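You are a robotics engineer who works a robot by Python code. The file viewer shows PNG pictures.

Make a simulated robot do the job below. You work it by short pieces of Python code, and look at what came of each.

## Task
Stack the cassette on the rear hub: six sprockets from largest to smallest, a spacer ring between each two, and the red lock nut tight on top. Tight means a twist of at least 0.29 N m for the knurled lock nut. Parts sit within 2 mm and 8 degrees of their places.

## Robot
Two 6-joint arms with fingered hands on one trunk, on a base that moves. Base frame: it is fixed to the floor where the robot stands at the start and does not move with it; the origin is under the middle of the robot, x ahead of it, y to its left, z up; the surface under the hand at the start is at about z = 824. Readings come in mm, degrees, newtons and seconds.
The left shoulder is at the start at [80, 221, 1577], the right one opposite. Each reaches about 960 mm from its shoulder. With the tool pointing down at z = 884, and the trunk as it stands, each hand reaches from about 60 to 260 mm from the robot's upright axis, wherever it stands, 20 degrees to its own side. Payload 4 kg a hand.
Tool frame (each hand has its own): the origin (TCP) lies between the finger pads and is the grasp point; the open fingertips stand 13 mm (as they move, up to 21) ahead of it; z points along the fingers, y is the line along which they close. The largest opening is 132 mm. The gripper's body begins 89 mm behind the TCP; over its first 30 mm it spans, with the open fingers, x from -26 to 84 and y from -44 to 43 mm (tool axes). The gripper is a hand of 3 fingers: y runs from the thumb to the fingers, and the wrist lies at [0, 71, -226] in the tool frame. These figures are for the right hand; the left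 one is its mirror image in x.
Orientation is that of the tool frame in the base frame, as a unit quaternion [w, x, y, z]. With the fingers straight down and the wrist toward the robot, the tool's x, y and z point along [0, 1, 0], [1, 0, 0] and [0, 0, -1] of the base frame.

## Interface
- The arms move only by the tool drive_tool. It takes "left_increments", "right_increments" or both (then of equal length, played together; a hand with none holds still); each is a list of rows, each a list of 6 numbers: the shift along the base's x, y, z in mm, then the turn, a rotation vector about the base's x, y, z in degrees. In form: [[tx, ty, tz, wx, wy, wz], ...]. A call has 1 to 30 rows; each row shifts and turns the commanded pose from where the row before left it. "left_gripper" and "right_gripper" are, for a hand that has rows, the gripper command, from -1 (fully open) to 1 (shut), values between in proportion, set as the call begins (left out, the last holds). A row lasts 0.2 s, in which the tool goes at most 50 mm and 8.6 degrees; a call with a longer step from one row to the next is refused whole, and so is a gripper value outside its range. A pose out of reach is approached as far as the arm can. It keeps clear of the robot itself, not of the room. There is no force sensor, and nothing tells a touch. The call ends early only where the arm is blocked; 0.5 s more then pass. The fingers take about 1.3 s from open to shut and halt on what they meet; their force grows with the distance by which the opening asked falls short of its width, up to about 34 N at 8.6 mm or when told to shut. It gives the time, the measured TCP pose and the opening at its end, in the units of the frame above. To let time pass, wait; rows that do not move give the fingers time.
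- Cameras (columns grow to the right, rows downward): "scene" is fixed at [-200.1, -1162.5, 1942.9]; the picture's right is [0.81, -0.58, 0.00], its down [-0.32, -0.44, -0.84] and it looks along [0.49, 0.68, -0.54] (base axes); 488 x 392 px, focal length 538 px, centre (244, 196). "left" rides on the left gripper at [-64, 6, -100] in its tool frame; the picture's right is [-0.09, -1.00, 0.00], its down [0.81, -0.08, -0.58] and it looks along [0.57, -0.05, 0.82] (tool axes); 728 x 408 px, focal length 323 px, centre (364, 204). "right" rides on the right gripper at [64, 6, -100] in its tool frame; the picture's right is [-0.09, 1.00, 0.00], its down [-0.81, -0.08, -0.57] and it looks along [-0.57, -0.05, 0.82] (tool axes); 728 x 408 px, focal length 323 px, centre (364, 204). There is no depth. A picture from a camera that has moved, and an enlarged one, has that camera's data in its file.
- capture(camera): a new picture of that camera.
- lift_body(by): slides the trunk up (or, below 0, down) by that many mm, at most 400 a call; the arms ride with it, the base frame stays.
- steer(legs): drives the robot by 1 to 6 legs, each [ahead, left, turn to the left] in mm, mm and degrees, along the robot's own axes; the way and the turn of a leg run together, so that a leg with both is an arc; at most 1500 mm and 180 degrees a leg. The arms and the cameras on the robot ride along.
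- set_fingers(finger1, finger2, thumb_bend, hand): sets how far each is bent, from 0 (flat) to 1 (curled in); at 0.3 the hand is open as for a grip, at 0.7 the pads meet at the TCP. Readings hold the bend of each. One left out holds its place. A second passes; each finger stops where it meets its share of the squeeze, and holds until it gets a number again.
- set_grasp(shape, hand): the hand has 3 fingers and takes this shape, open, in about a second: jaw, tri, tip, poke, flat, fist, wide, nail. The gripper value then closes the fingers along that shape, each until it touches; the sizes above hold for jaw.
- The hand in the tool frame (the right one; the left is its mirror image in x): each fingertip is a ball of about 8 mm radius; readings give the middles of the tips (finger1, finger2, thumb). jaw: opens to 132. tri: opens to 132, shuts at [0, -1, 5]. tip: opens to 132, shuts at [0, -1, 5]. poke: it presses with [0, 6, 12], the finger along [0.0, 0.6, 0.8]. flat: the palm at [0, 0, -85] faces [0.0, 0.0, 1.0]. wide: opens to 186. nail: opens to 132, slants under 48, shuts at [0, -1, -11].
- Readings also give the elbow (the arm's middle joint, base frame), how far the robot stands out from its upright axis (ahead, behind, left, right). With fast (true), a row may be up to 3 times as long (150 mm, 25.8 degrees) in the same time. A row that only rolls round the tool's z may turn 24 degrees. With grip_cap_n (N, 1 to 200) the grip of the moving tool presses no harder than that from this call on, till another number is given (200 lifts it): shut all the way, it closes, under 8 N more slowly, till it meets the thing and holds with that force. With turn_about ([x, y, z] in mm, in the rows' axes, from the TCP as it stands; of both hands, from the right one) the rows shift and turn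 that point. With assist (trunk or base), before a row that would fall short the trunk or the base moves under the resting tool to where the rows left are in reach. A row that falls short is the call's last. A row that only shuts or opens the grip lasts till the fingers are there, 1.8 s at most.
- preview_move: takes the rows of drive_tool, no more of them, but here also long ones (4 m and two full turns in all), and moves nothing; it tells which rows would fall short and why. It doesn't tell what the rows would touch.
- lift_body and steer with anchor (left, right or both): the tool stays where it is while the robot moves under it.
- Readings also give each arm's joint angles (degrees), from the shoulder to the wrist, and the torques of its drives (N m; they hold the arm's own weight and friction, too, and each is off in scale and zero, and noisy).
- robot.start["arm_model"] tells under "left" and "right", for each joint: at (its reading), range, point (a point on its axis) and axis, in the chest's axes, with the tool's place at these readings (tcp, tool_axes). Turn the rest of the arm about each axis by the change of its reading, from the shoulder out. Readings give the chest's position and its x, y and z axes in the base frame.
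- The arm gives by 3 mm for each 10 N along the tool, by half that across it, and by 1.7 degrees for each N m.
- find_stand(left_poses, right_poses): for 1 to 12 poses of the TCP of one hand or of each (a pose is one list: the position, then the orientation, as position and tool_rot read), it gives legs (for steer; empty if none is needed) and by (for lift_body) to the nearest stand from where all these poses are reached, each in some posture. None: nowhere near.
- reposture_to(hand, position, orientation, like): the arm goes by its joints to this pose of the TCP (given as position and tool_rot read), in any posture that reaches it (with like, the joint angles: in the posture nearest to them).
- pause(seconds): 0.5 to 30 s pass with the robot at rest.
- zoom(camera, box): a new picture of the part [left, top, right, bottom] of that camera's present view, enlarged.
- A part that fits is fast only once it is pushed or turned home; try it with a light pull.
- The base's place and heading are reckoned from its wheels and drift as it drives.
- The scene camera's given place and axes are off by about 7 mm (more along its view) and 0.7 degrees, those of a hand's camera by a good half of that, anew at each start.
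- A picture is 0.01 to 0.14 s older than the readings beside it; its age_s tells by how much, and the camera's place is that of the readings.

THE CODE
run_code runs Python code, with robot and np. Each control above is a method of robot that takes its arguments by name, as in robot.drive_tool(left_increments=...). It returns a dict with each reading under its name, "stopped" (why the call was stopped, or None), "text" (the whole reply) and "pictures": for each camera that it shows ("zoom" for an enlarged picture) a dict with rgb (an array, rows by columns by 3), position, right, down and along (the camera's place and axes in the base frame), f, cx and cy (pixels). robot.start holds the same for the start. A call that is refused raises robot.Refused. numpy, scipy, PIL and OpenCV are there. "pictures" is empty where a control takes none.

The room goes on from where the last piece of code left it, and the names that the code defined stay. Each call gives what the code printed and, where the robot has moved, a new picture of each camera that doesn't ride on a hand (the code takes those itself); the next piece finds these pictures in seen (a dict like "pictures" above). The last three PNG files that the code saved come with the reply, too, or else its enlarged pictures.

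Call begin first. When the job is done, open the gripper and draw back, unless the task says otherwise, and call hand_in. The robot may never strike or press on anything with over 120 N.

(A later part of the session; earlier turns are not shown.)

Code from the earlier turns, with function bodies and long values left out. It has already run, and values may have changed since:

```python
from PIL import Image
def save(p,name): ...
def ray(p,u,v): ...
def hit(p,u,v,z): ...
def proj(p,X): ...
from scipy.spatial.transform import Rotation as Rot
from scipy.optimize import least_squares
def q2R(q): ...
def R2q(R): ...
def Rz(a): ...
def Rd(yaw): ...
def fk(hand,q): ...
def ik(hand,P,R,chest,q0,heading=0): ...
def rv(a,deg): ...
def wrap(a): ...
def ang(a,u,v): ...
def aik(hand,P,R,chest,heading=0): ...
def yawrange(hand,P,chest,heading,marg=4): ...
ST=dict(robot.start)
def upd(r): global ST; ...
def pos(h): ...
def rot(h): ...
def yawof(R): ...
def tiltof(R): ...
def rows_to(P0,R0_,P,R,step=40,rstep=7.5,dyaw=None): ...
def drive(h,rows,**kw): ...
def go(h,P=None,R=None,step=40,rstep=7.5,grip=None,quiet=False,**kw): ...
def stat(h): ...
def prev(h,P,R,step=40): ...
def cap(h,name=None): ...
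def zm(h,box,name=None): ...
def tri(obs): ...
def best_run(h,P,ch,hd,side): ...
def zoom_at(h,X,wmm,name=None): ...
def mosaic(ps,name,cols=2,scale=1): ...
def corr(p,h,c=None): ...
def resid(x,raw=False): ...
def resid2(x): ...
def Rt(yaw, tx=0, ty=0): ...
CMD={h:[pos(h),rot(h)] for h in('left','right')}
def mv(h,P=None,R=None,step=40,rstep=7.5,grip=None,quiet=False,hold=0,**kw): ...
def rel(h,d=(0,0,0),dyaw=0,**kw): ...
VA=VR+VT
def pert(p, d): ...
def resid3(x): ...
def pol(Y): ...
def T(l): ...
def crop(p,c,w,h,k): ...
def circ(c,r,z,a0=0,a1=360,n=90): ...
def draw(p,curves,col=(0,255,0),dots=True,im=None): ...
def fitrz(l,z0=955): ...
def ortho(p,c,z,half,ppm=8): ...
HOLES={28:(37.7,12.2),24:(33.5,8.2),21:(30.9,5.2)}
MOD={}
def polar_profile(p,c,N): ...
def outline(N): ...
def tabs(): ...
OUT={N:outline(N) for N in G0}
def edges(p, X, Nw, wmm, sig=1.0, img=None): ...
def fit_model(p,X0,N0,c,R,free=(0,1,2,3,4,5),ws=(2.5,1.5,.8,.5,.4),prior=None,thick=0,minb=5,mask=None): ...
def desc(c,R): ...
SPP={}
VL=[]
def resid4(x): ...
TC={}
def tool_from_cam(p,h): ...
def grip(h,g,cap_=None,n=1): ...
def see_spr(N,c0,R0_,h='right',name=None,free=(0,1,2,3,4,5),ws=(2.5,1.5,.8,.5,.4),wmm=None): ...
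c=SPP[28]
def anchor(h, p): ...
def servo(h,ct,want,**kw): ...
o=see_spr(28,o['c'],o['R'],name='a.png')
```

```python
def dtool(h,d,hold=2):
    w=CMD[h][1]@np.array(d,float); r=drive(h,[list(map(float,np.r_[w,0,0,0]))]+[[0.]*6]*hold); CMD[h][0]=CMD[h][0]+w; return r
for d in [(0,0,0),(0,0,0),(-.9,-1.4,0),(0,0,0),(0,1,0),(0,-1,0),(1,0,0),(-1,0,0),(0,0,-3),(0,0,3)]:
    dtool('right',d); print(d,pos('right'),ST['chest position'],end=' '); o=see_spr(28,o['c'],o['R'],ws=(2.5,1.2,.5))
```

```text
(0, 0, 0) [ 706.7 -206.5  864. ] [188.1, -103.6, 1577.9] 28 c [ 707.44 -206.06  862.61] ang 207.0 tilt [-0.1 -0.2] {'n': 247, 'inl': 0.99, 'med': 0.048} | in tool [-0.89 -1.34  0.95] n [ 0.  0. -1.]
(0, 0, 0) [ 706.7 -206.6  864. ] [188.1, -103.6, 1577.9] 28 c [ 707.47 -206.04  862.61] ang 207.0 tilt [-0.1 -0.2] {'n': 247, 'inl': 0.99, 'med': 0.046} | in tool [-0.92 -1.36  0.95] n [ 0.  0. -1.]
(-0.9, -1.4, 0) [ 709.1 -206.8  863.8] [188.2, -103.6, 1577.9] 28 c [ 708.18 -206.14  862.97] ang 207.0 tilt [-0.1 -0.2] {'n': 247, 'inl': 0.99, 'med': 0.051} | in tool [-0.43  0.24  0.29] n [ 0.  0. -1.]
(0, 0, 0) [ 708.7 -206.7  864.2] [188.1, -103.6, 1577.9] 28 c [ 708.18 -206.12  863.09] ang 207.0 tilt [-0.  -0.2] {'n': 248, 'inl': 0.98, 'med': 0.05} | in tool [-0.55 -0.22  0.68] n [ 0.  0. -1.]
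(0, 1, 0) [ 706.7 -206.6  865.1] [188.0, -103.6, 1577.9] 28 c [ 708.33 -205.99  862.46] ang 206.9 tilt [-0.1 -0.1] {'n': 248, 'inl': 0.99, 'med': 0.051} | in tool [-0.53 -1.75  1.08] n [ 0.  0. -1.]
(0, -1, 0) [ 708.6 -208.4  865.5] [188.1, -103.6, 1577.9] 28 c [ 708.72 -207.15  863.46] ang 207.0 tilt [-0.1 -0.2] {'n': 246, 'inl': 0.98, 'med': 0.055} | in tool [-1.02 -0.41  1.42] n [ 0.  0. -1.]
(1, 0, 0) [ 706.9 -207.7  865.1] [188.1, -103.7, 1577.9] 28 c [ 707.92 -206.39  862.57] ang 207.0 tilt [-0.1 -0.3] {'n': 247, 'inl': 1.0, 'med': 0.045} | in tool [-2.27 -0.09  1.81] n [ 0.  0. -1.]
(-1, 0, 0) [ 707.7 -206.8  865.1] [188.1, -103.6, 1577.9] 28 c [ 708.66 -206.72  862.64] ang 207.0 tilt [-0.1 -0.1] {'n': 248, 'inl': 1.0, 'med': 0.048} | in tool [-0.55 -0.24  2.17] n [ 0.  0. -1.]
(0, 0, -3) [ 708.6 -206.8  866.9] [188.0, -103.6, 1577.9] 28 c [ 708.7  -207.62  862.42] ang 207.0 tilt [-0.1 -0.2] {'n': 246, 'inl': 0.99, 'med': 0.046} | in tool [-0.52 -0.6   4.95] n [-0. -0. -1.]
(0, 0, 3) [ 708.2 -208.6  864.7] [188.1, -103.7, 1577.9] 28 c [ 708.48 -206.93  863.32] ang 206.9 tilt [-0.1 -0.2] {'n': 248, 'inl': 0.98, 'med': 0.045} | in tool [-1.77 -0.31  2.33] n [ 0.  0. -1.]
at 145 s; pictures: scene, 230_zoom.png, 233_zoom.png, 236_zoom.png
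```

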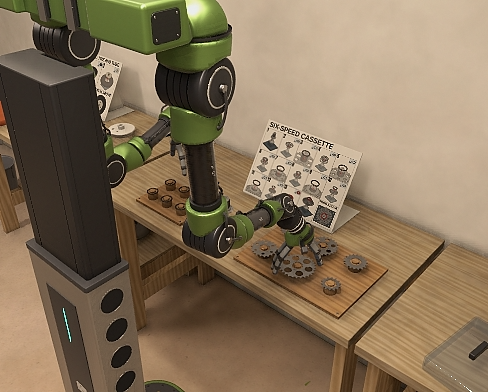

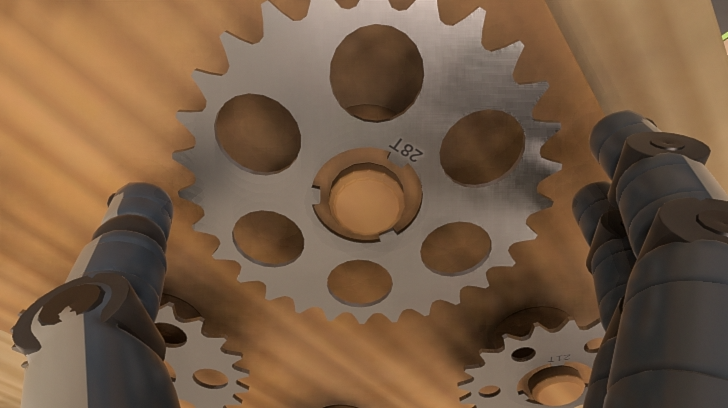

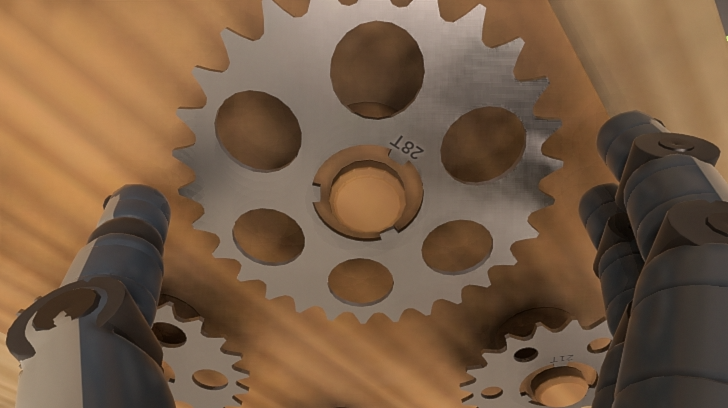

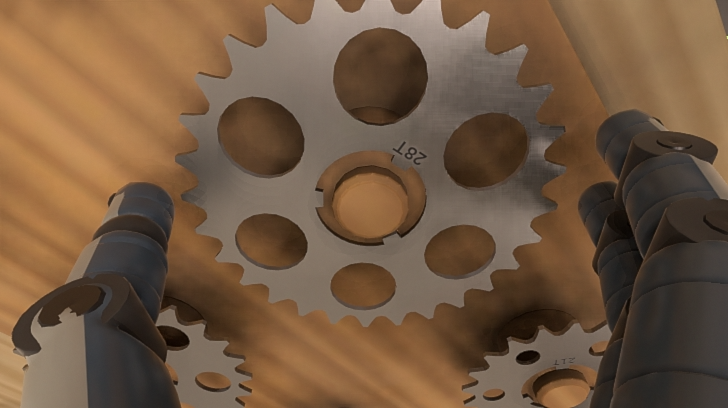

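```python
dtool('right',o['ct']-[0,0,1]); o=see_spr(28,o['c'],o['R'],ws=(2.5,1.2,.5))
r=grip('right',1,20); print(ST['right_opening'],ST['right_fingertips'],ST['t'])
r=grip('right',1,20,n=2); print(ST['right_opening'],ST['right_fingertips'],ST['t'])
o=see_spr(28,o['c'],o['R'],name='a.png')
```

```text
28 c [ 709.38 -206.88  863.22] ang 207.0 tilt [-0.2 -0.1] {'n': 249, 'inl': 0.99, 'med': 0.048} | in tool [-0.09 -0.53  1.6 ] n [ 0.  0. -1.]
110.3 [[11.6, 61.4, 6.3], [-12.8, 63.1, 6.2], [-0.7, -61.8, 4.5]] 147.7
110.4 [[11.9, 61.0, 6.7], [-12.8, 63.1, 6.2], [-0.7, -61.8, 4.5]] 148.2
28 c [ 706.35 -207.2   863.71] ang 207.1 tilt [1. 0.] {'n': 240, 'inl': 0.97, 'med': 0.048} | in tool [1.57 2.03 0.81] n [-0.01 -0.02 -1.  ]
at 148 s; pictures: scene, a.png
```

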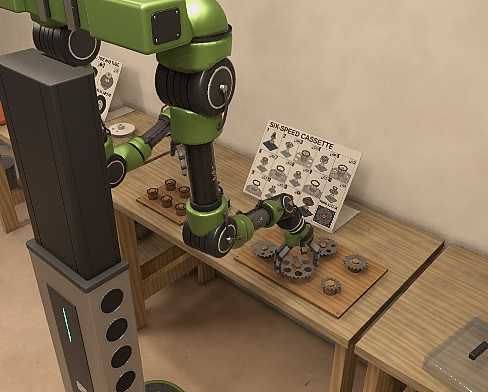

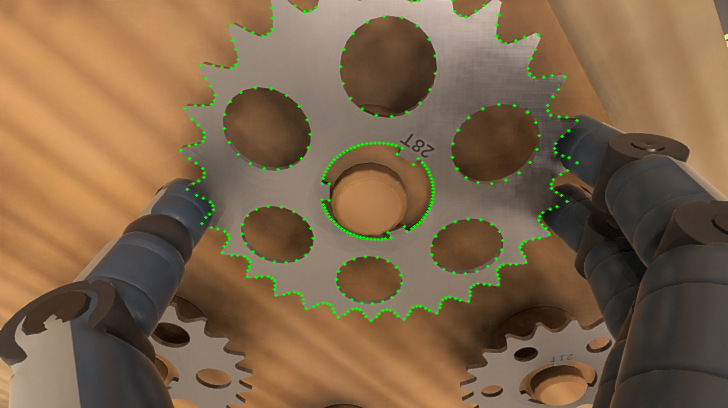

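```python
def held(N,o,h='right',**kw):
    p=cap(h); Pt,Rt_=tool_from_cam(corr(p,h),h)
    return see_spr(N,Pt+Rt_@o['ct'],Rt_@o['Rt'],h=h,**kw)
def reanchor(h):
    p=corr(cap(h),h); Pt,_=tool_from_cam(p,h); CMD[h][0]=(2*Pt+pos(h))/3
reanchor('right')
rel('right',[0,0,20],step=5,hold=1); o=held(28,o)
rel('right',[0,0,50],step=15,hold=1); o=held(28,o,name='a.png'); print(ST['right_opening'],ST['right_fingertips'])
z=zm('scene',[260,215,340,285],'b.png')
```

```text
right t 149.5 cmd [ 708.17 -206.65  884.32] yaw 155.5 err [ 0.73  0.05 -1.82] [ 0.16 -0.03  0.  ] open 109.9 q [  -8.   -2.    0.   83.  -34.  -55. -122.]
28 c [ 705.98 -207.53  884.15] ang 207.7 tilt [ 1.9 -0.1] {'n': 240, 'inl': 0.97, 'med': 0.049} | in tool [ 2.21  2.12 -0.06] n [-0.02 -0.03 -1.  ]
right t 151.0 cmd [ 708.17 -206.65  934.32] yaw 155.5 err [-0.47  1.75 -0.22] [ 0.16 -0.03  0.  ] open 35.4 q [  -9.   -4.    0.   93.  -31.  -63. -127.]
28 c [ 706.62 -206.9   932.63] ang 205.7 tilt [-1.6 -0.9] {'n': 96, 'inl': 0.39, 'med': 0.306} | in tool [2.35 1.2  0.65] n [ 0.02  0.02 -1.  ]
35.4 [[12.0, 27.9, 5.1], [-11.6, 29.6, 4.6], [0.6, -24.3, 4.3]]
at 152 s; pictures: scene, a.png, b.png
```

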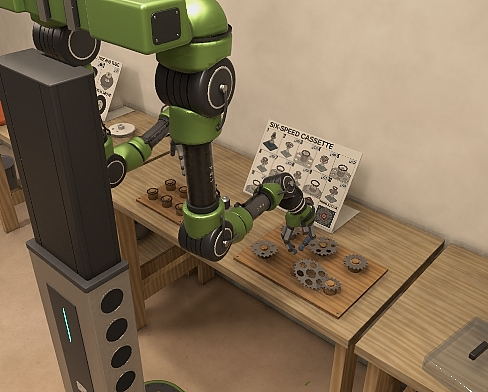

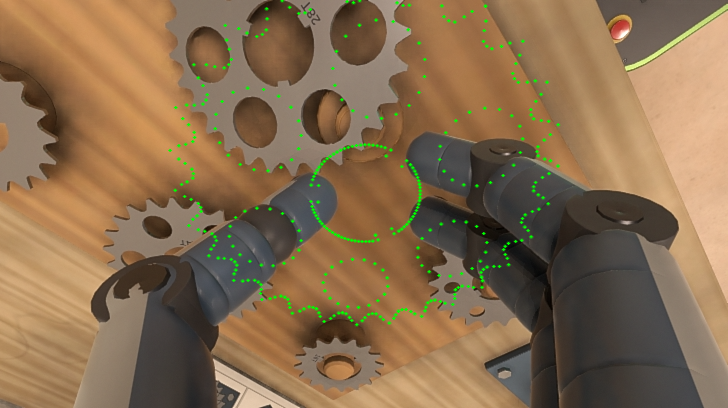

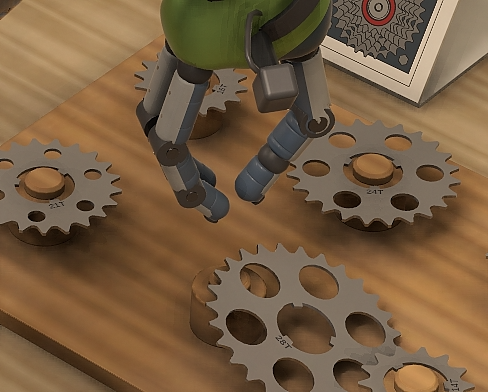

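```python
grip('right',-1,20)
mv('right',[715,-245,960],Rd(130),hold=2)
pa=corr(cap('right','a.png'),'right')
z=zm('scene',[280,245,360,309],'b.png')
pb=corr(zoom_at('right',[700,-265,850],190,'c.png'),'right')
```

```text
right t 154.8 cmd [ 715. -245.  960.] yaw 130.0 err [-0.2  0.2 -0.5] [ 0.55 -0.17 -0.01] open 132.0 q [  -5.   -1.    0.   95.  -37.  -78. -110.]
at 155 s; pictures: scene, a.png, b.png, c.png
```

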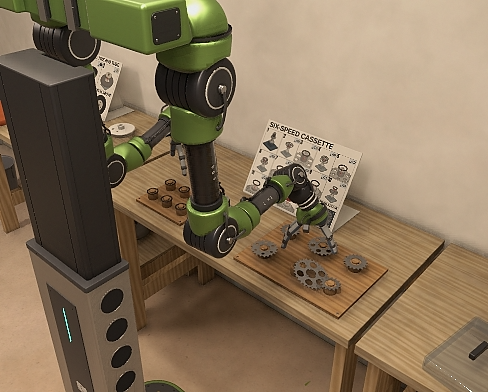

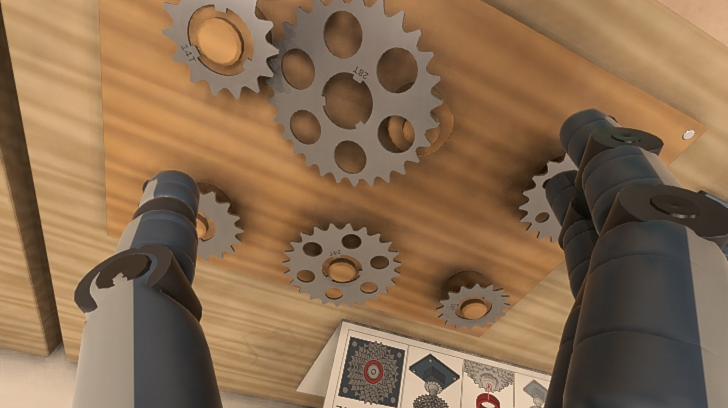

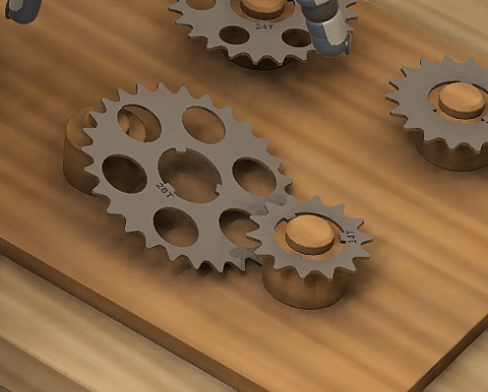

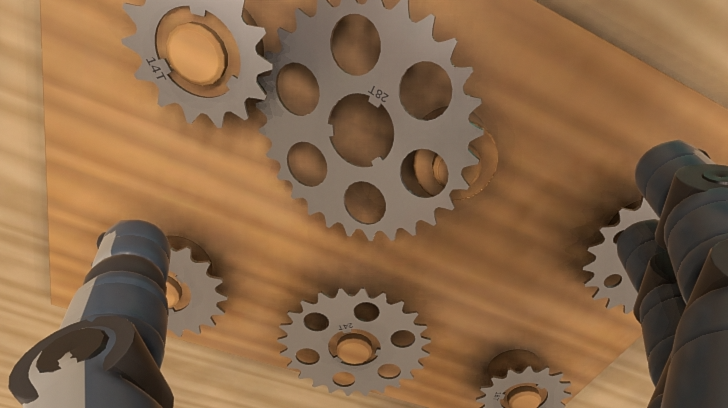

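```python
# first guess from the six holes in the enlarged picture
hp=np.array([(355,45),(426,90),(424,174),(364,202),(306,163),(297,89)],float)
# label tab at (377,99) lies between the first two holes
best=None
for sg in (1,-1):
    A=np.radians([-30*sg+60*sg*k for k in range(6)]); M=np.c_[37.7*np.cos(A),37.7*np.sin(A),np.zeros(6)]
    for tl in (-20,20):
        f=lambda x:(proj(pb,x[:3]+M@(Rot.from_rotvec(np.radians(x[3:])).as_matrix()@Rz(207)).T)-hp).ravel()
        s=least_squares(f,[705,-255,850,tl,0,0])
        if best is None or s.cost<best.cost: best=s
x=best.x; c,R,inf=fit_model(pb,*OUT[28][:2],x[:3],Rot.from_rotvec(np.radians(x[3:])).as_matrix()@Rz(207),ws=(1.5,.8,.5),thick=2)
print(best.cost,desc(c,R),inf,R[:,2]); F28=(c,R)
c14,R14,inf=fit_model(pb,*OUT[14][:2],SPP[14][:3],Rz(322),thick=2); print(desc(c14,R14),inf)
Image.fromarray(draw(pb,[c+OUT[28][0]@R.T,c14+OUT[14][0]@R14.T])).save('a.png')
def reach(h,P,R):
    return [(q.round(),round(m)) for q,m in aik(h,P,R,np.array(ST['chest position']),12) if q[5]<0]
for yaw in (-120,-140,-150,-160):
    for ty in (35,50):
        print(yaw,ty,reach('left',[630,110,1070],Rt(yaw,0,ty)))
print(reach('right',[700,-70,1060],Rd(190)),reach('right',[700,-70,1060],Rd(180)))
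```

```text
1.678015775692179 c [ 724.33 -253.88  854.89] ang 189.0 tilt [-7.8 18.8] {'n': 228, 'inl': 0.89, 'med': 0.056} [-0.14  0.33 -0.93]
c [ 734.35 -330.04  862.28] ang 322.0 tilt [-0.1 -0.3] {'n': 81, 'inl': 0.91, 'med': 0.061}
-120 35 [(array([ -15.,  -17.,    0.,  121.,  -26.,  -59., -100.]), 49)]
-120 50 [(array([-10., -24.,   0., 119., -22., -38., -93.]), 42)]
-140 35 [(array([  -4.,  -15.,    0.,  120.,    2.,  -53., -135.]), 37)]
-140 50 [(array([   4.,  -19.,    0.,  116.,   25.,  -40., -147.]), 25)]
-150 35 [(array([  -0.,  -13.,    0.,  118.,   15.,  -56., -152.]), 20)]
-150 50 [(array([   8.,  -15.,    0.,  113.,   39.,  -49., -164.]), 8)]
-160 35 [(array([   3.,  -10.,    0.,  115.,   26.,  -60., -165.]), 7)]
-160 50 [(array([  11.,  -11.,    0.,  109.,   47.,  -58., -175.]), -3)]
[(array([ -23.,    3.,    0.,  107.,  -16.,  -73., -156.]), 16)] [(array([ -24.,    4.,    0.,  106.,  -23.,  -77., -145.]), 27)]
at 155 s; pictures: a.png
```

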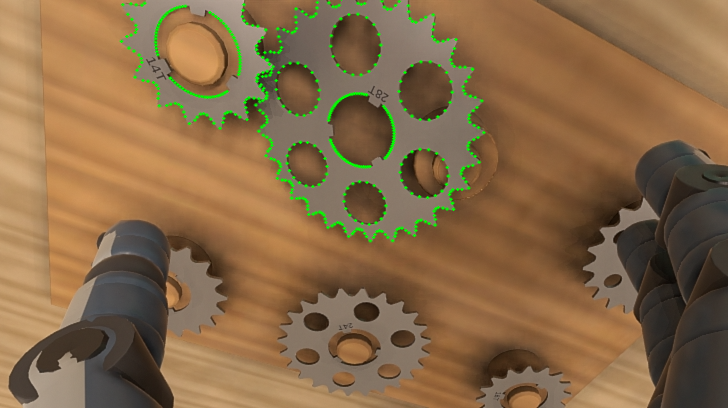

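```python
mv('right',[715,-200,1060],Rd(150)); mv('right',[710,-80,1060],Rd(190),hold=1)
mv('left',[600,220,1080],Rt(-130,0,25)); mv('left',[630,115,1075],Rt(-150,0,48),hold=2)
FS=[]
for g in (-1,-.7,-.1,.35):
    grip('right',g,20,n=1); robot.pause(seconds=.5)
    FS.append(corr(zoom_at('left',pos('right')+[0,0,35],150),'left')); print(g,ST['right_opening'],ST['right_fingertips'])
mosaic([p['rgb'][::-1,::-1] for p in FS],'a.png')
```

```text
right t 156.0 cmd [ 715. -200. 1060.] yaw 150.0 err [-0.3  3.4 -4. ] [ 0.    0.   -0.16] open 132.0 q [ -10.   -0.    0.  110.  -31.  -84. -131.]
right t 157.8 cmd [ 710.  -80. 1060.] yaw -170.0 err [0.1 1.4 1.4] [ 0.18 -0.15 -0.02] open 132.0 q [ -21.    3.    0.  108.  -15.  -73. -158.]
left t 159.5 cmd [ 600.  220. 1080.] yaw -130.0 err [ 0.5 -2.   1.8] [ 0.13 -0.23  0.18] open 131.2 q [   8.  -14.    0.  124.   -3.  -64. -140.]
left t 161.1 cmd [ 630.  115. 1075.] yaw -150.0 err [3.2 0.1 0.1] [-0.17 -0.    0.14] open 131.2 q [   7.  -15.    0.  115.   35.  -50. -161.]
-1 132.0 [[11.7, 74.2, 5.0], [-12.0, 74.5, 5.3], [0.3, -75.4, 4.1]]
-0.7 111.0 [[11.9, 63.8, 5.1], [-11.4, 62.4, 5.9], [0.1, -64.3, 3.8]]
-0.1 71.6 [[12.0, 44.5, 5.1], [-11.6, 44.9, 5.5], [-0.6, -44.5, 4.0]]
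0.35 42.9 [[12.1, 28.9, 5.3], [-11.8, 29.0, 5.0], [-0.2, -30.8, 4.1]]
at 168 s; pictures: scene, a.png
```

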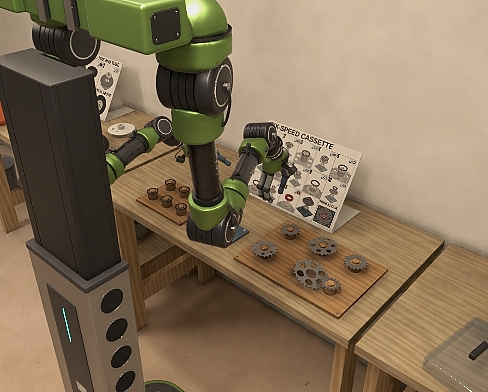

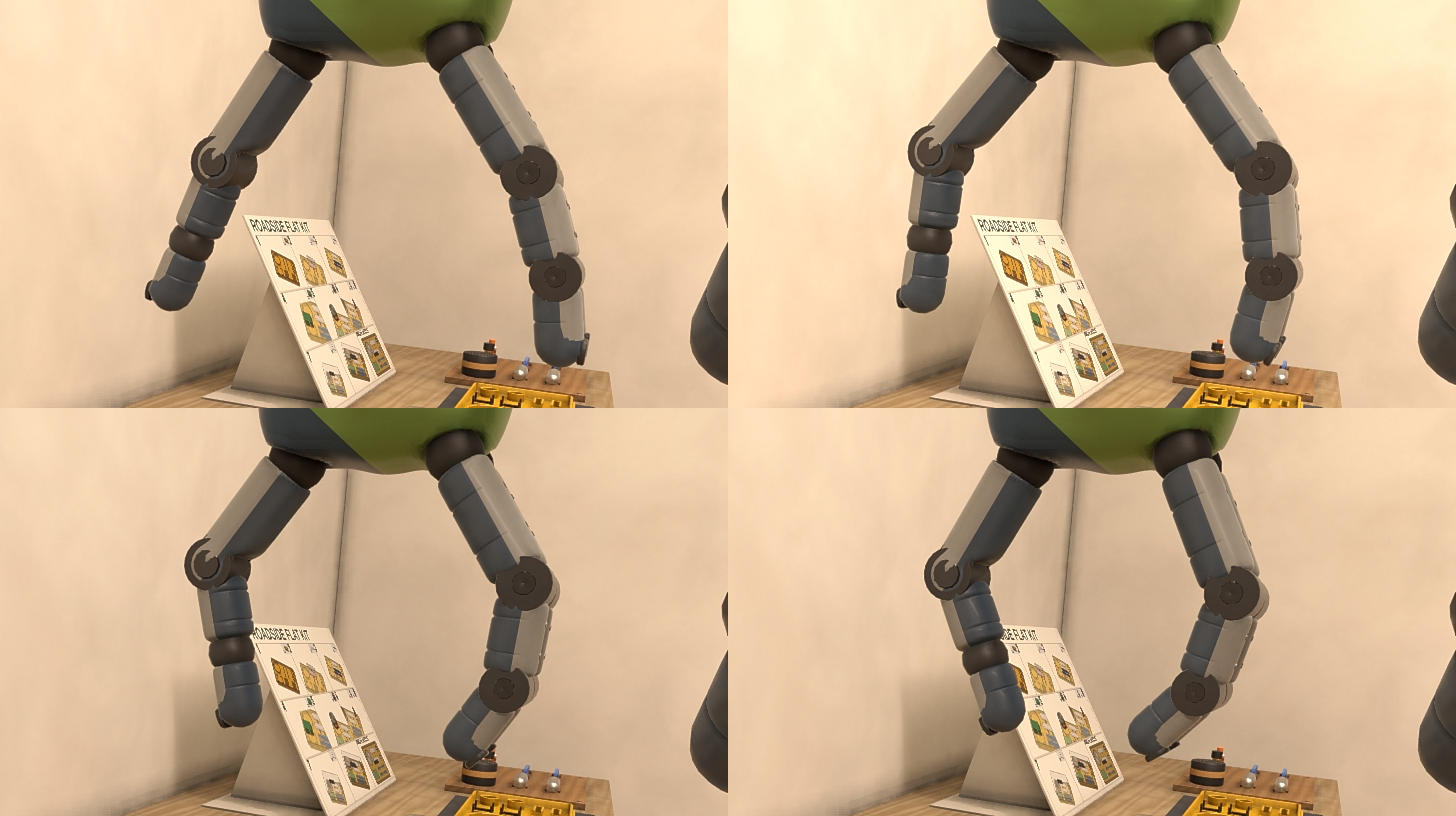

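```python
grip('right',-1)
mv('left',[600,220,1080],Rt(-130,0,25)); mv('left',[600,330,1040],Rd(-100))
def gval(w): return float(np.clip(1-2*w/132,-1,1))
def approach(N,c,R,yaw,zt=4.3,opening=None,Rtool=None,tol=.6):
    Rtool=Rd(yaw) if Rtool is None else Rtool
    w=opening or min(132,2*MOD[N]['prof'][0]+10)
    mv('right',c-Rtool[:,2]*35,Rtool,grip=gval(w),hold=3,quiet=True)
    o=see_spr(N,c,R)
    dtool('right',o['ct']-[0,0,18]); o=see_spr(N,o['c'],o['R'])
    for k in range(5):
        e=o['ct']-[0,0,zt]
        if np.abs(e).max()<tol: break
        if e[2]>8: dtool('right',e/2,hold=0); dtool('right',e/2)
        else: dtool('right',e)
        o=see_spr(N,o['c'],o['R'])
    return o
mv('right',[790,-150,1000],Rd(160))
c=SPP[24]
o=approach(24,c[:3],Rz(c[3]),160)
r=grip('right',1,7); print(ST['right_opening'],ST['right_fingertips'],ST['t'])
for k in range(3):
    upd(robot.pause(seconds=1.5)); print(ST['right_opening'],ST['right_fingertips'],ST['t'],end=' '); o=see_spr(24,o['c'],o['R'],name='a.png')
```

```text
left t 170.5 cmd [ 600.  220. 1080.] yaw -130.0 err [-0.7  0.4  1.1] [ 0.12 -0.6   0.19] open 131.2 q [   8.  -14.    0.  124.   -2.  -64. -141.]
left t 172.3 cmd [ 600.  330. 1040.] yaw -100.0 err [0.2 1.7 1.2] [-0.02 -0.23  0.13] open 131.2 q [   8.    2.    0.  105.  -34.  -85. -123.]
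right t 173.9 cmd [ 790. -150. 1000.] yaw 160.0 err [ 2.2  1.5 -1.1] [-0.09 -0.07 -0.2 ] open 131.4 q [ -11.   11.    0.   87.  -28.  -69. -133.]
24 c [ 845.98 -177.14  863.04] ang 230.0 tilt [-0.1 -0.1] {'n': 231, 'inl': 1.0, 'med': 0.04} | in tool [ 0.72 -2.14 32.18] n [-0. -0. -1.]
24 c [ 846.36 -177.91  863.74] ang 230.0 tilt [-0.  -0.1] {'n': 227, 'inl': 1.0, 'med': 0.036} | in tool [ 1.4   1.57 17.23] n [-0. -0. -1.]
24 c [ 846.05 -177.2   864.02] ang 230.0 tilt [-0.1 -0.1] {'n': 229, 'inl': 1.0, 'med': 0.043} | in tool [-0.79  0.59  5.2 ] n [-0. -0. -1.]
24 c [ 846.31 -178.1   862.83] ang 229.9 tilt [-0.  -0.2] {'n': 228, 'inl': 1.0, 'med': 0.043} | in tool [0.5  0.21 4.09] n [-0. -0. -1.]
95.1 [[13.0, 53.6, 5.4], [-11.7, 53.1, 6.1], [-0.3, -56.8, 5.7]] 180.1
93.9 [[13.0, 53.6, 5.4], [-12.2, 53.2, 5.3], [-0.3, -56.8, 5.7]] 181.6 24 c [ 846.6  -177.67  862.89] ang 229.7 tilt [ 0.2 -0.3] {'n': 227, 'inl': 0.99, 'med': 0.052} | in tool [-0.23  0.06  4.16] n [-0.   -0.01 -1.  ]
93.9 [[13.0, 53.6, 5.4], [-12.2, 53.2, 5.3], [-0.3, -56.8, 5.7]] 183.1 24 c [ 846.6  -177.65  862.92] ang 229.7 tilt [ 0.3 -0.3] {'n': 226, 'inl': 0.98, 'med': 0.041} | in tool [-0.24  0.06  4.14] n [-0.   -0.01 -1.  ]
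93.9 [[13.0, 53.6, 5.4], [-12.2, 53.2, 5.3], [-0.3, -56.8, 5.7]] 184.6 24 c [ 846.6  -177.65  862.91] ang 229.7 tilt [ 0.3 -0.3] {'n': 226, 'inl': 0.98, 'med': 0.043} | in tool [-0.25  0.07  4.14] n [-0.   -0.01 -1.  ]
at 185 s; pictures: scene, a.png
```

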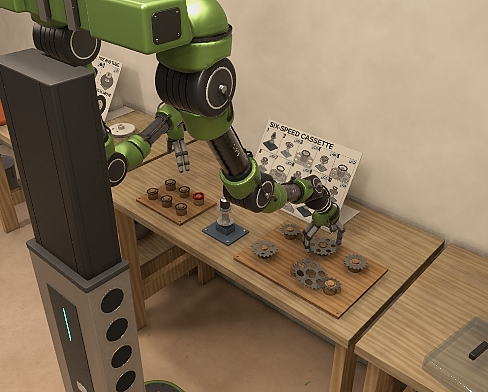

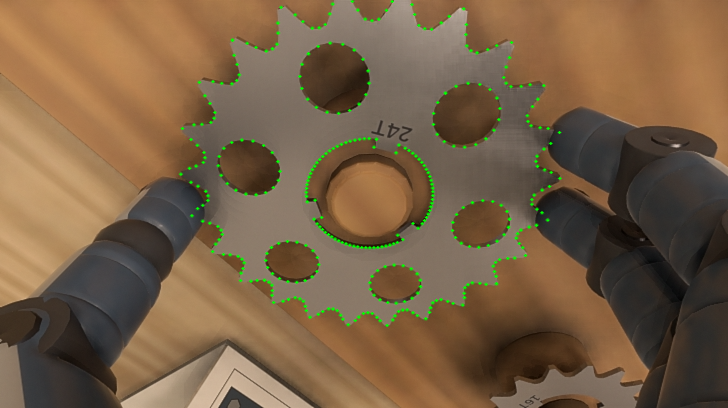

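```python
reanchor('right')
dtool('right',[0,0,-2],hold=0); dtool('right',[0,0,-2])
for k in range(4):
    o=held(24,o); print('   ',ST['right_opening'],ST['right_fingertips'],ST['t']); upd(robot.pause(seconds=3))
# a little up-and-down motion
for k in range(2):
    drive('right',[[0,0,2,0,0,0],[0,0,-2,0,0,0]]*3+[[0]*6]); o=held(24,o,name='a.png'); print('   ',ST['right_opening'],ST['right_fingertips'],ST['t'])
```

```text
24 c [ 845.3  -176.43  867.49] ang 228.3 tilt [-5.7  0.2] {'n': 82, 'inl': 0.43, 'med': 0.303} | in tool [-0.23  1.5   4.65] n [ 0.03  0.09 -0.99]
    41.4 [[11.9, 26.1, 3.4], [-12.0, 25.9, 4.7], [0.2, -28.2, 3.2]] 186.8
24 c [ 845.57 -178.09  870.85] ang 227.8 tilt [-1.2  0.8] {'n': 78, 'inl': 0.31, 'med': 0.301} | in tool [1.33 0.58 1.55] n [-0.01  0.02 -1.  ]
    23.5 [[12.4, 19.0, 4.8], [-12.0, 19.8, 6.3], [0.3, -20.1, 5.0]] 190.5
24 c [ 845.69 -178.19  871.08] ang 228.1 tilt [-0.6  0.8] {'n': 81, 'inl': 0.41, 'med': 0.269} | in tool [1.38 0.44 1.32] n [-0.01  0.01 -1.  ]
    23.5 [[12.4, 19.0, 4.8], [-12.0, 19.8, 6.3], [0.3, -20.1, 5.0]] 193.5
24 c [ 845.66 -178.74  871.36] ang 227.7 tilt [-0.7  1. ] {'n': 70, 'inl': 0.39, 'med': 0.285} | in tool [1.91 0.27 1.04] n [-0.02  0.02 -1.  ]
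    23.5 [[12.4, 19.0, 4.8], [-12.0, 19.8, 6.3], [0.3, -20.1, 5.0]] 196.5
24 c [ 845.28 -177.78  872.96] ang 227.2 tilt [-0.6  2. ] {'n': 71, 'inl': 0.41, 'med': 0.273} | in tool [2.26 0.41 0.5 ] n [-0.03  0.02 -1.  ]
    23.4 [[12.4, 19.0, 4.8], [-12.0, 19.8, 6.3], [0.3, -20.1, 5.0]] 200.9
24 c [ 845.47 -177.68  872.86] ang 226.5 tilt [-0.9  3. ] {'n': 74, 'inl': 0.43, 'med': 0.3} | in tool [2.19 0.34 0.66] n [-0.05  0.03 -1.  ]
    23.4 [[11.9, 19.4, 5.5], [-12.0, 19.8, 6.3], [0.3, -20.1, 5.0]] 202.4
at 202 s; pictures: scene, a.png
```

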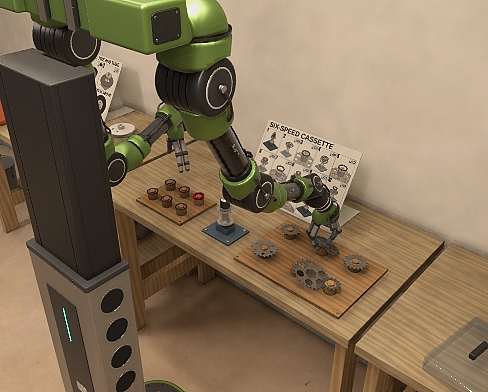

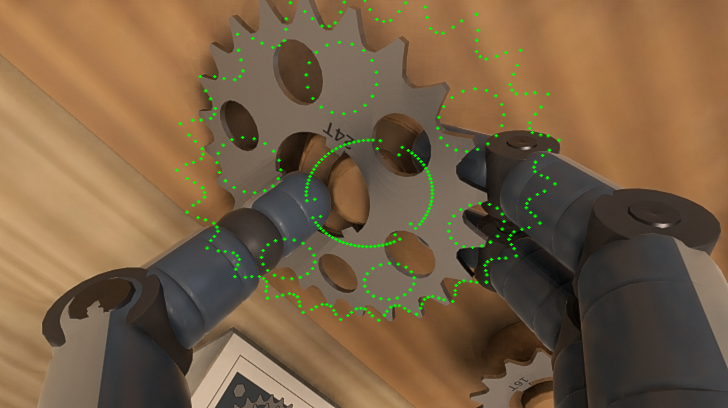

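```python
p=o['p']
def balls(p,h,r=8):
    Pt,Rt_=tool_from_cam(p,h); out=[]
    for t in ST[h+'_fingertips']:
        X=Pt+Rt_@np.array(t); d=X-p['position']; d/=np.linalg.norm(d); a=np.cross(d,[1,0,0]); a/=np.linalg.norm(a); b=np.cross(d,a)
        th=np.linspace(0,2*np.pi,30); out.append(X+r*(np.outer(np.cos(th),a)+np.outer(np.sin(th),b)))
    return out
def guess_from_holes(p,N,px,ks,c0,ang0):
    A=np.radians(30+60*np.array(ks)); M=HOLES[N][0]*np.c_[np.cos(A),np.sin(A),0*A]; best=None
    for t in ([30,0,0],[-30,0,0],[0,30,0],[0,-30,0]):
        f=lambda x:(proj(p,x[:3]+M@(Rot.from_rotvec(np.radians(x[3:])).as_matrix()@Rz(ang0)).T)-px).ravel()
        s=least_squares(f,np.r_[c0,t])
        if best is None or s.cost<best.cost: best=s
    x=best.x; print('cost',best.cost); return x[:3],Rot.from_rotvec(np.radians(x[3:])).as_matrix()@Rz(ang0)
c,R=guess_from_holes(p,24,np.array([(298,72),(238,125),(337,273),(410,254),(402,144)],float),[0,1,3,4,5],[846,-177,865],230)
c,R,inf=fit_model(p,*OUT[24][:2],c,R,ws=(1.5,.8,.5),thick=2); print(desc(c,R),R[:,2],inf)
Pt,Rt_=tool_from_cam(p,'right'); print('tool',Pt,'in tool',Rt_.T@(c-Pt),Rt_.T@R[:,2])
im=draw(p,[c+OUT[24][0]@R.T]); im=draw(p,balls(p,'right'),(255,0,0),im=im); Image.fromarray(im).save('a.png')
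z=zm('scene',[285,215,365,279],'b.png')
```

```text
cost 0.21162170662615656
c [ 859.94 -181.75  862.78] ang 226.1 tilt [ 28.4 -11. ] [ 0.5  -0.19  0.85] {'n': 193, 'inl': 0.96, 'med': 0.045}
tool [ 846.54 -175.74  873.52] in tool [  1.06 -14.65  10.73] [ 0.01 -0.53 -0.85]
at 202 s; pictures: a.png, b.png
```

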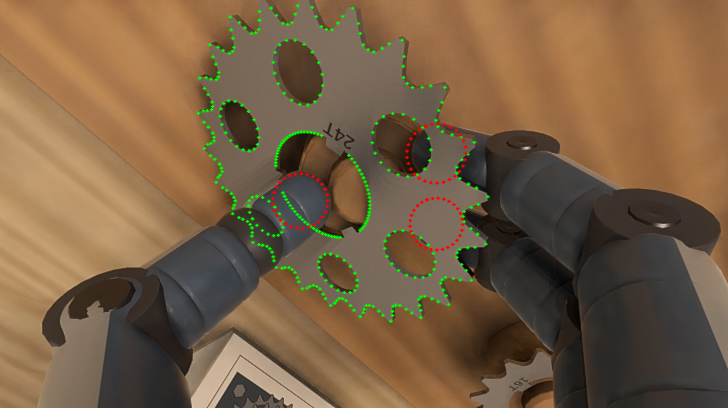

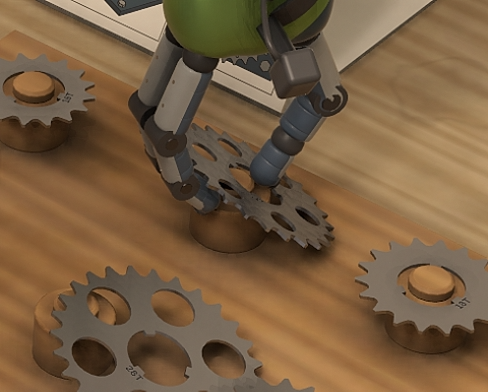

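```python
o=dict(c=c,R=R)
print(ST['right_bend'])
for b in (.6,.55,.5,.45):
    r=upd(robot.set_fingers(finger1=b,finger2=b,hand='right')); print(b,ST['right_bend'],ST['right_fingertips'],ST['right_opening'])
    p=corr(zoom_at('right',[850,-178,863],130),'right')
    best=None
    for dt in (0,-5,-10,-15):
        ax=np.cross([0,0,1],o['R'][:,2]); Rg=rv(ax,dt)@o['R']
        c,R,inf=fit_model(p,*OUT[24][:2],o['c'],Rg,ws=(4,2.5,1.5,.8,.5),thick=2)
        if best is None or inf['inl']>best[2]['inl']: best=(c,R,inf)
    c,R,inf=best; o=dict(c=c,R=R); print('   ',desc(c,R),inf)
    if inf['inl']<.7: break
Image.fromarray(draw(p,[c+OUT[24][0]@R.T])).save('a.png'); z=zm('scene',[285,215,365,279],'b.png')
```

```text
[0.63, 0.63, 0.62]
0.6 [0.6, 0.6, 0.62] [[11.9, 23.9, 5.6], [-12.6, 23.5, 5.0], [0.3, -20.1, 5.0]] 31.4
    c [ 859.66 -183.37  861.14] ang 226.2 tilt [ 28.4 -11. ] {'n': 194, 'inl': 0.96, 'med': 0.042}
0.55 [0.55, 0.55, 0.62] [[12.0, 32.0, 5.2], [-12.1, 31.2, 4.8], [0.3, -20.1, 5.0]] 39.7
    c [ 859.64 -183.27  861.19] ang 226.2 tilt [ 28.4 -11. ] {'n': 195, 'inl': 0.96, 'med': 0.034}
0.5 [0.5, 0.5, 0.62] [[12.2, 40.8, 5.4], [-12.1, 41.2, 4.6], [0.3, -20.1, 5.0]] 47.6
    c [ 859.59 -183.25  861.16] ang 226.2 tilt [ 28.4 -11. ] {'n': 195, 'inl': 0.96, 'med': 0.032}
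0.45 [0.45, 0.45, 0.62] [[11.5, 48.8, 4.5], [-12.0, 48.6, 6.0], [0.3, -20.1, 5.0]] 55.5
    c [ 859.59 -183.26  861.14] ang 226.2 tilt [ 28.4 -11. ] {'n': 196, 'inl': 0.95, 'med': 0.037}
at 206 s; pictures: scene, a.png, b.png
```

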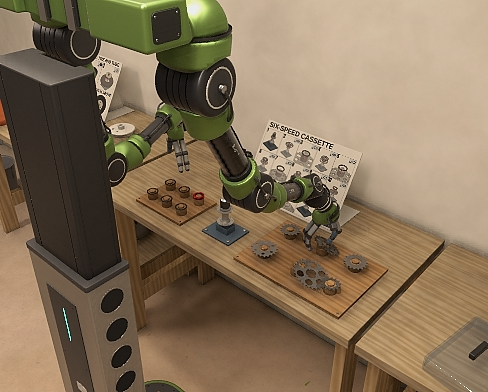

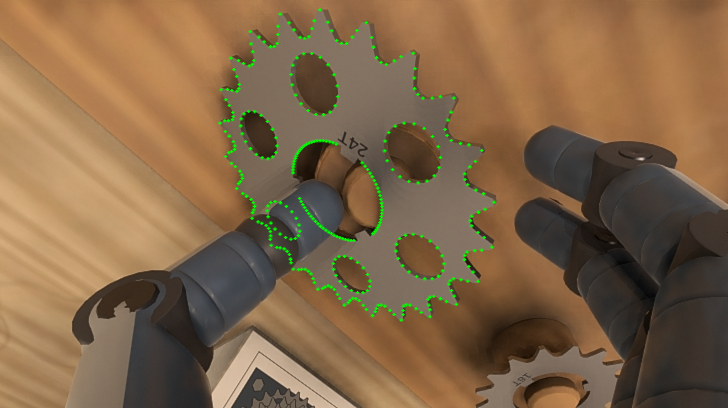

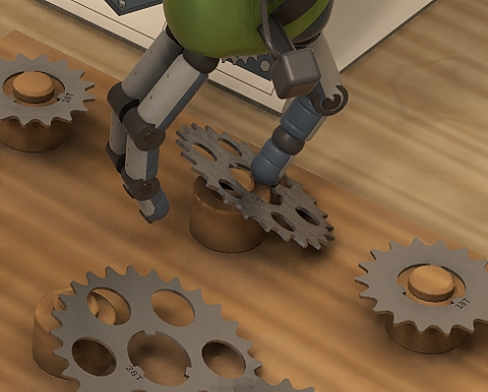

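```python
F24=(o['c'],o['R'])
reanchor('right'); rel('right',[0,0,60],step=15)
upd(robot.set_grasp(shape='jaw',hand='right'))
c=SPP[21]
mv('right',[740,-110,940],Rd(150),quiet=True)
o=approach(21,c[:3],Rz(c[3]),150,zt=3.8,tol=.5)
print(ST['right_opening'],ST['right_fingertips'])
r=grip('right',gval(88),200); print(ST['right_opening'],ST['right_fingertips'],ST['t'])
o=see_spr(21,o['c'],o['R'])
r=grip('right',gval(80),200); print(ST['right_opening'],ST['right_fingertips'],ST['t'])
o=see_spr(21,o['c'],o['R'])
im=draw(o['p'],[o['c']+OUT[21][0]@o['R'].T]); im=draw(o['p'],balls(o['p'],'right'),(255,0,0),im=im); Image.fromarray(im).save('a.png')
```

```text
right t 207.6 cmd [ 847.11 -176.48  931.9 ] yaw 160.0 err [ 0.09 -0.02 -0.1 ] [ 0.23 -0.12 -0.04] open 55.6 q [  -6.   18.    0.   65.  -29.  -54. -131.]
21 c [681.62 -73.04 862.2 ] ang 253.1 tilt [-0.1 -0.3] {'n': 210, 'inl': 0.84, 'med': 0.051} | in tool [-0.47 -0.52 36.51] n [-0.  0. -1.]
21 c [682.16 -73.82 861.62] ang 253.0 tilt [-0.2 -0.2] {'n': 208, 'inl': 0.86, 'med': 0.055} | in tool [-0.45  0.04 19.08] n [-0.  0. -1.]
21 c [680.65 -74.7  862.47] ang 253.0 tilt [-0.1 -0.2] {'n': 205, 'inl': 0.84, 'med': 0.059} | in tool [1.91 0.44 2.42] n [-0.  0. -1.]
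21 c [681.15 -74.82 862.62] ang 253.1 tilt [-0.1 -0.2] {'n': 207, 'inl': 0.85, 'med': 0.048} | in tool [-1.98  0.02  3.66] n [-0.  0. -1.]
21 c [680.31 -74.13 863.12] ang 253.0 tilt [-0.1 -0.2] {'n': 207, 'inl': 0.86, 'med': 0.048} | in tool [0.21 0.64 3.12] n [-0.  0. -1.]
21 c [680.45 -74.41 862.42] ang 253.0 tilt [-0.2 -0.3] {'n': 207, 'inl': 0.84, 'med': 0.048} | in tool [ 0.18 -0.55  2.84] n [-0.  0. -1.]
21 c [680.45 -74.51 862.05] ang 253.0 tilt [-0.1 -0.1] {'n': 207, 'inl': 0.84, 'med': 0.051} | in tool [ 0.12 -1.14  4.13] n [-0.  0. -1.]
100.6 [[12.7, 58.9, 4.2], [-11.6, 59.6, 4.7], [0.2, -60.2, 4.4]]
87.7 [[12.6, 52.1, 4.8], [-11.9, 51.4, 5.4], [-0.6, -52.3, 4.0]] 217.6
21 c [677.91 -73.01 862.02] ang 253.1 tilt [-0.1 -0.2] {'n': 206, 'inl': 0.88, 'med': 0.046} | in tool [0.26 2.08 4.28] n [-0.  0. -1.]
81.1 [[11.3, 49.7, 4.3], [-11.9, 50.1, 4.6], [-0.2, -48.5, 4.3]] 218.6
21 c [678.54 -72.14 861.98] ang 252.3 tilt [-0.1 -0.2] {'n': 203, 'inl': 0.85, 'med': 0.064} | in tool [-0.82  1.99  4.23] n [-0.  0. -1.]
at 219 s; pictures: scene, a.png
```

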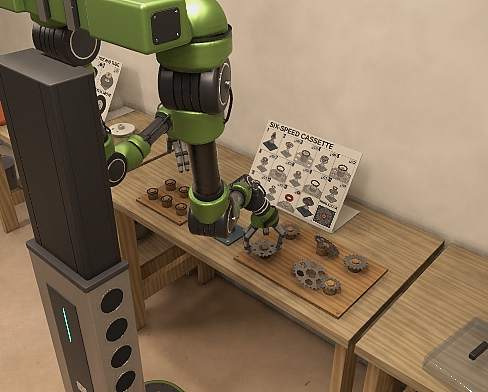

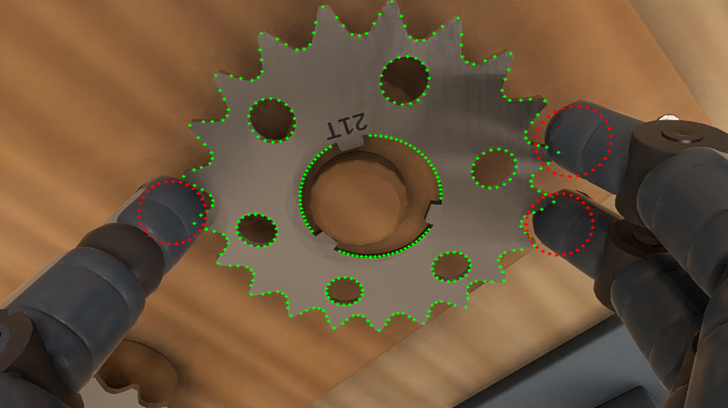

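```python
def chk(N,o,name=None,h='right'):
    o2=held(N,o,name=name,h=h); print('      open',ST[h+'_opening'],ST[h+'_fingertips'],'t',ST['t']); return o2
for k in range(4):
    dtool('right',[0,0,-1.5],hold=1); o=chk(21,o,'a.png')
    if o['inf']['inl']<.7 or abs(o['Rt'][1,2])>.06 or abs(o['Rt'][0,2])>.06: break
```

```text
21 c [679.04 -72.22 863.06] ang 252.1 tilt [ 0.5 -0.3] {'n': 203, 'inl': 0.86, 'med': 0.046} | in tool [-0.84  1.49  4.58] n [-0.01 -0.01 -1.  ]
      open 80.7 [[11.4, 49.5, 5.2], [-11.6, 49.0, 5.0], [0.6, -50.6, 4.0]] t 219.7
21 c [679.8  -73.01 865.42] ang 252.2 tilt [ 0.3 -0.5] {'n': 203, 'inl': 0.88, 'med': 0.049} | in tool [-0.82  1.36  4.6 ] n [-0.   -0.01 -1.  ]
      open 80.8 [[11.4, 49.5, 5.2], [-11.6, 49.0, 5.0], [0.6, -50.6, 4.0]] t 220.2
21 c [679.87 -72.37 867.12] ang 252.3 tilt [ 0.3 -0.4] {'n': 203, 'inl': 0.87, 'med': 0.052} | in tool [-0.84  1.42  4.6 ] n [-0.   -0.01 -1.  ]
      open 80.8 [[11.4, 49.5, 5.2], [-11.6, 49.0, 5.0], [0.6, -50.6, 4.0]] t 221.1
21 c [680.05 -72.4  867.19] ang 252.3 tilt [ 0.3 -0.4] {'n': 203, 'inl': 0.87, 'med': 0.056} | in tool [-0.84  1.42  4.61] n [-0.   -0.01 -1.  ]
      open 80.8 [[11.4, 49.5, 5.2], [-11.6, 49.0, 5.0], [0.6, -50.6, 4.0]] t 221.5
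at 222 s; pictures: scene, a.png
```

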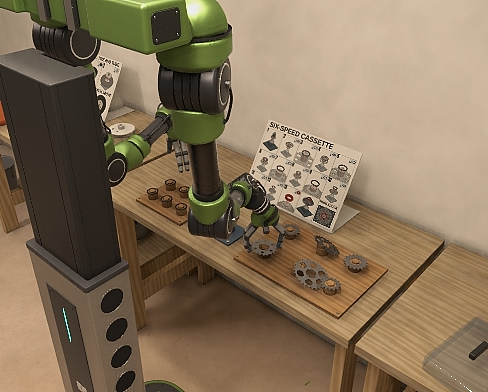

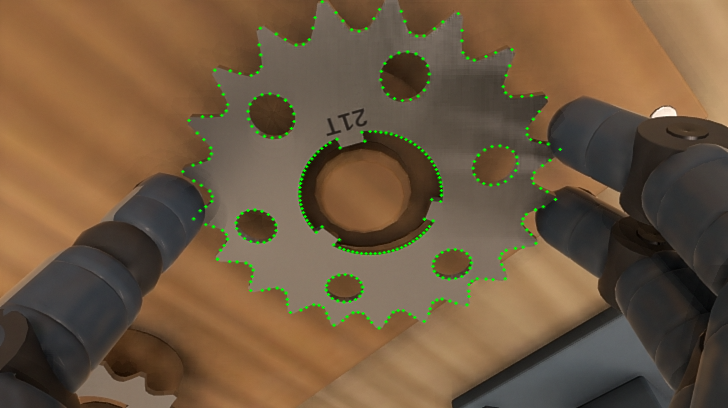

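```python
upd(robot.pause(seconds=6)); o=chk(21,o)
drive('right',[[0,0,-3,0,0,0],[0,0,3,0,0,0]]*4+[[0]*6]); o=chk(21,o)
drive('right',[[0,0,0,0,0,7],[0,0,0,0,0,7],[0,0,0,0,0,-7],[0,0,0,0,0,-7]]*2+[[0]*6]); o=chk(21,o)
drive('right',[[0,0,12,0,0,0],[0,0,0,0,0,0],[0,0,0,0,0,0]]); o=chk(21,o,'a.png')
```

```text
21 c [680.27 -72.4  867.19] ang 252.3 tilt [ 0.3 -0.4] {'n': 203, 'inl': 0.87, 'med': 0.052} | in tool [-0.84  1.42  4.61] n [-0.   -0.01 -1.  ]
      open 80.8 [[11.4, 49.5, 5.2], [-11.6, 49.0, 5.0], [0.6, -50.6, 4.0]] t 227.5
21 c [680.53 -70.76 867.28] ang 252.2 tilt [ 0.4 -0.4] {'n': 203, 'inl': 0.88, 'med': 0.049} | in tool [-0.85  1.42  4.63] n [-0.   -0.01 -1.  ]
      open 80.8 [[11.4, 49.5, 5.2], [-11.6, 49.0, 5.0], [0.6, -50.6, 4.0]] t 229.5
21 c [680.25 -72.35 867.15] ang 252.1 tilt [ 0.4 -0.5] {'n': 203, 'inl': 0.88, 'med': 0.053} | in tool [-0.86  1.44  4.7 ] n [-0.   -0.01 -1.  ]
      open 80.7 [[11.4, 49.5, 5.2], [-11.6, 49.0, 5.0], [0.6, -50.6, 4.0]] t 231.6
21 c [677.83 -72.16 877.04] ang 254.4 tilt [2.6 0. ] {'n': 55, 'inl': 0.49, 'med': 0.225} | in tool [-1.94  2.78  6.7 ] n [-0.03 -0.04 -1.  ]
      open 78.0 [[12.1, 48.4, 5.4], [-12.5, 48.3, 4.9], [0.0, -49.0, 3.5]] t 232.5
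at 233 s; pictures: scene, a.png
```

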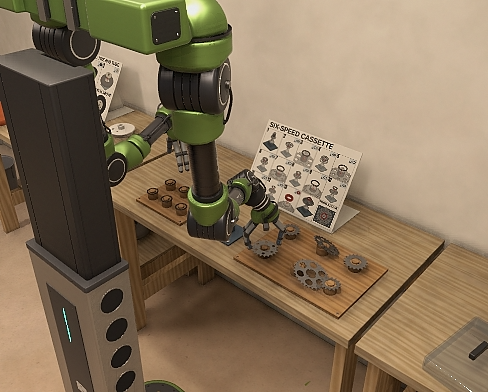

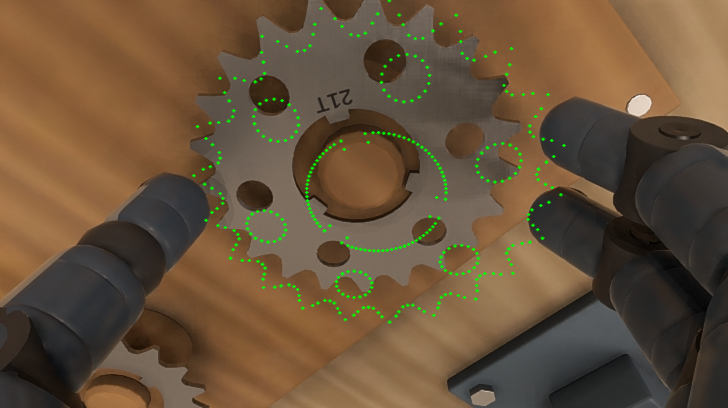

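```python
p=o['p']
c,R=guess_from_holes(p,21,np.array([(269,95),(254,195),(333,253),(429,230),(465,140),(385,60)],float),[0,1,2,3,4,5],[681,-74,863],253)
c,R,inf=fit_model(p,*OUT[21][:2],c,R,ws=(1.5,.8,.5),thick=2); print(desc(c,R),R[:,2],inf)
Pt,Rt_=tool_from_cam(p,'right'); print('tool',Pt,'in tool',Rt_.T@(c-Pt),Rt_.T@R[:,2])
F21=(c,R)
z=zm('scene',[225,218,305,282],'b.png')
```

```text
cost 0.33952060898240577
c [682.61 -74.42 860.89] ang 251.6 tilt [-0.1 -0.2] [-0. -0.  1.] {'n': 208, 'inl': 0.86, 'med': 0.049}
tool [679.26 -75.29 883.72] in tool [-2.25 -2.53 22.84] [-0.  0. -1.]
at 233 s; pictures: b.png
```

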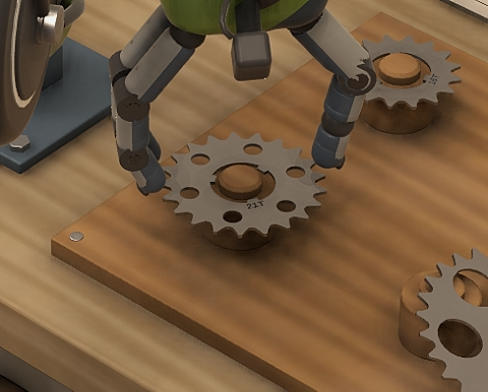

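```python
o=dict(c=F21[0],R=F21[1])
grip('right',gval(98))
def centre(N,o,want,tol=.6,h='right',n=6):
    o=see_spr(N,o['c'],o['R'],h=h)
    for k in range(n):
        e=o['ct']-np.array(want)
        if np.abs(e).max()<tol: break
        if e[2]>8: dtool(h,e/2,hold=0); dtool(h,e/2)
        else: dtool(h,e*.8)
        o=see_spr(N,o['c'],o['R'],h=h)
    return o
o=centre(21,o,[0,.5,3.8],tol=.5)
for w in (90,84,79,75):
    r=grip('right',gval(w),200); robot.pause(seconds=.5); print('ask',w); o=chk(21,o,'a.png')
    if abs(o['Rt'][1,2])>.05 or o['inf']['inl']<.7: break
```

```text
21 c [682.55 -74.46 860.89] ang 251.6 tilt [-0.2 -0.2] {'n': 209, 'inl': 0.88, 'med': 0.051} | in tool [-2.41 -2.57 22.6 ] n [-0.  0. -1.]
21 c [682.51 -73.48 862.6 ] ang 251.5 tilt [-0.1 -0.1] {'n': 207, 'inl': 0.85, 'med': 0.047} | in tool [2.32 0.95 4.33] n [-0.  0. -1.]
21 c [682.45 -74.86 861.74] ang 251.6 tilt [-0.1 -0.1] {'n': 206, 'inl': 0.84, 'med': 0.053} | in tool [0.06 0.94 3.64] n [-0.  0. -1.]
ask 90
21 c [681.67 -74.08 861.7 ] ang 251.3 tilt [-0.1 -0.1] {'n': 206, 'inl': 0.84, 'med': 0.05} | in tool [-0.24  2.02  3.68] n [-0.  0. -1.]
      open 89.4 [[12.5, 52.6, 4.7], [-11.8, 52.6, 5.4], [0.4, -55.3, 4.3]] t 236.5
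ask 84
21 c [682.11 -74.18 861.67] ang 251.2 tilt [-0.1 -0.1] {'n': 204, 'inl': 0.84, 'med': 0.045} | in tool [-0.43  1.49  3.6 ] n [-0.  0. -1.]
      open 84.0 [[12.0, 49.4, 5.7], [-11.8, 50.6, 4.5], [0.5, -50.9, 3.7]] t 237.6
ask 79
21 c [682.6  -73.44 861.84] ang 250.7 tilt [-0.4  0.1] {'n': 204, 'inl': 0.83, 'med': 0.049} | in tool [-1.26  1.52  3.44] n [-0.    0.01 -1.  ]
      open 79.4 [[12.6, 49.4, 5.0], [-12.1, 48.5, 4.6], [0.0, -50.1, 4.7]] t 239.1
ask 75
21 c [682.66 -72.8  861.75] ang 250.5 tilt [-0.4  0.1] {'n': 204, 'inl': 0.85, 'med': 0.063} | in tool [-1.85  1.77  3.53] n [-0.    0.01 -1.  ]
      open 78.2 [[11.7, 48.5, 5.4], [-12.1, 48.5, 4.6], [0.6, -48.1, 2.8]] t 240.7
at 241 s; pictures: scene, a.png
```

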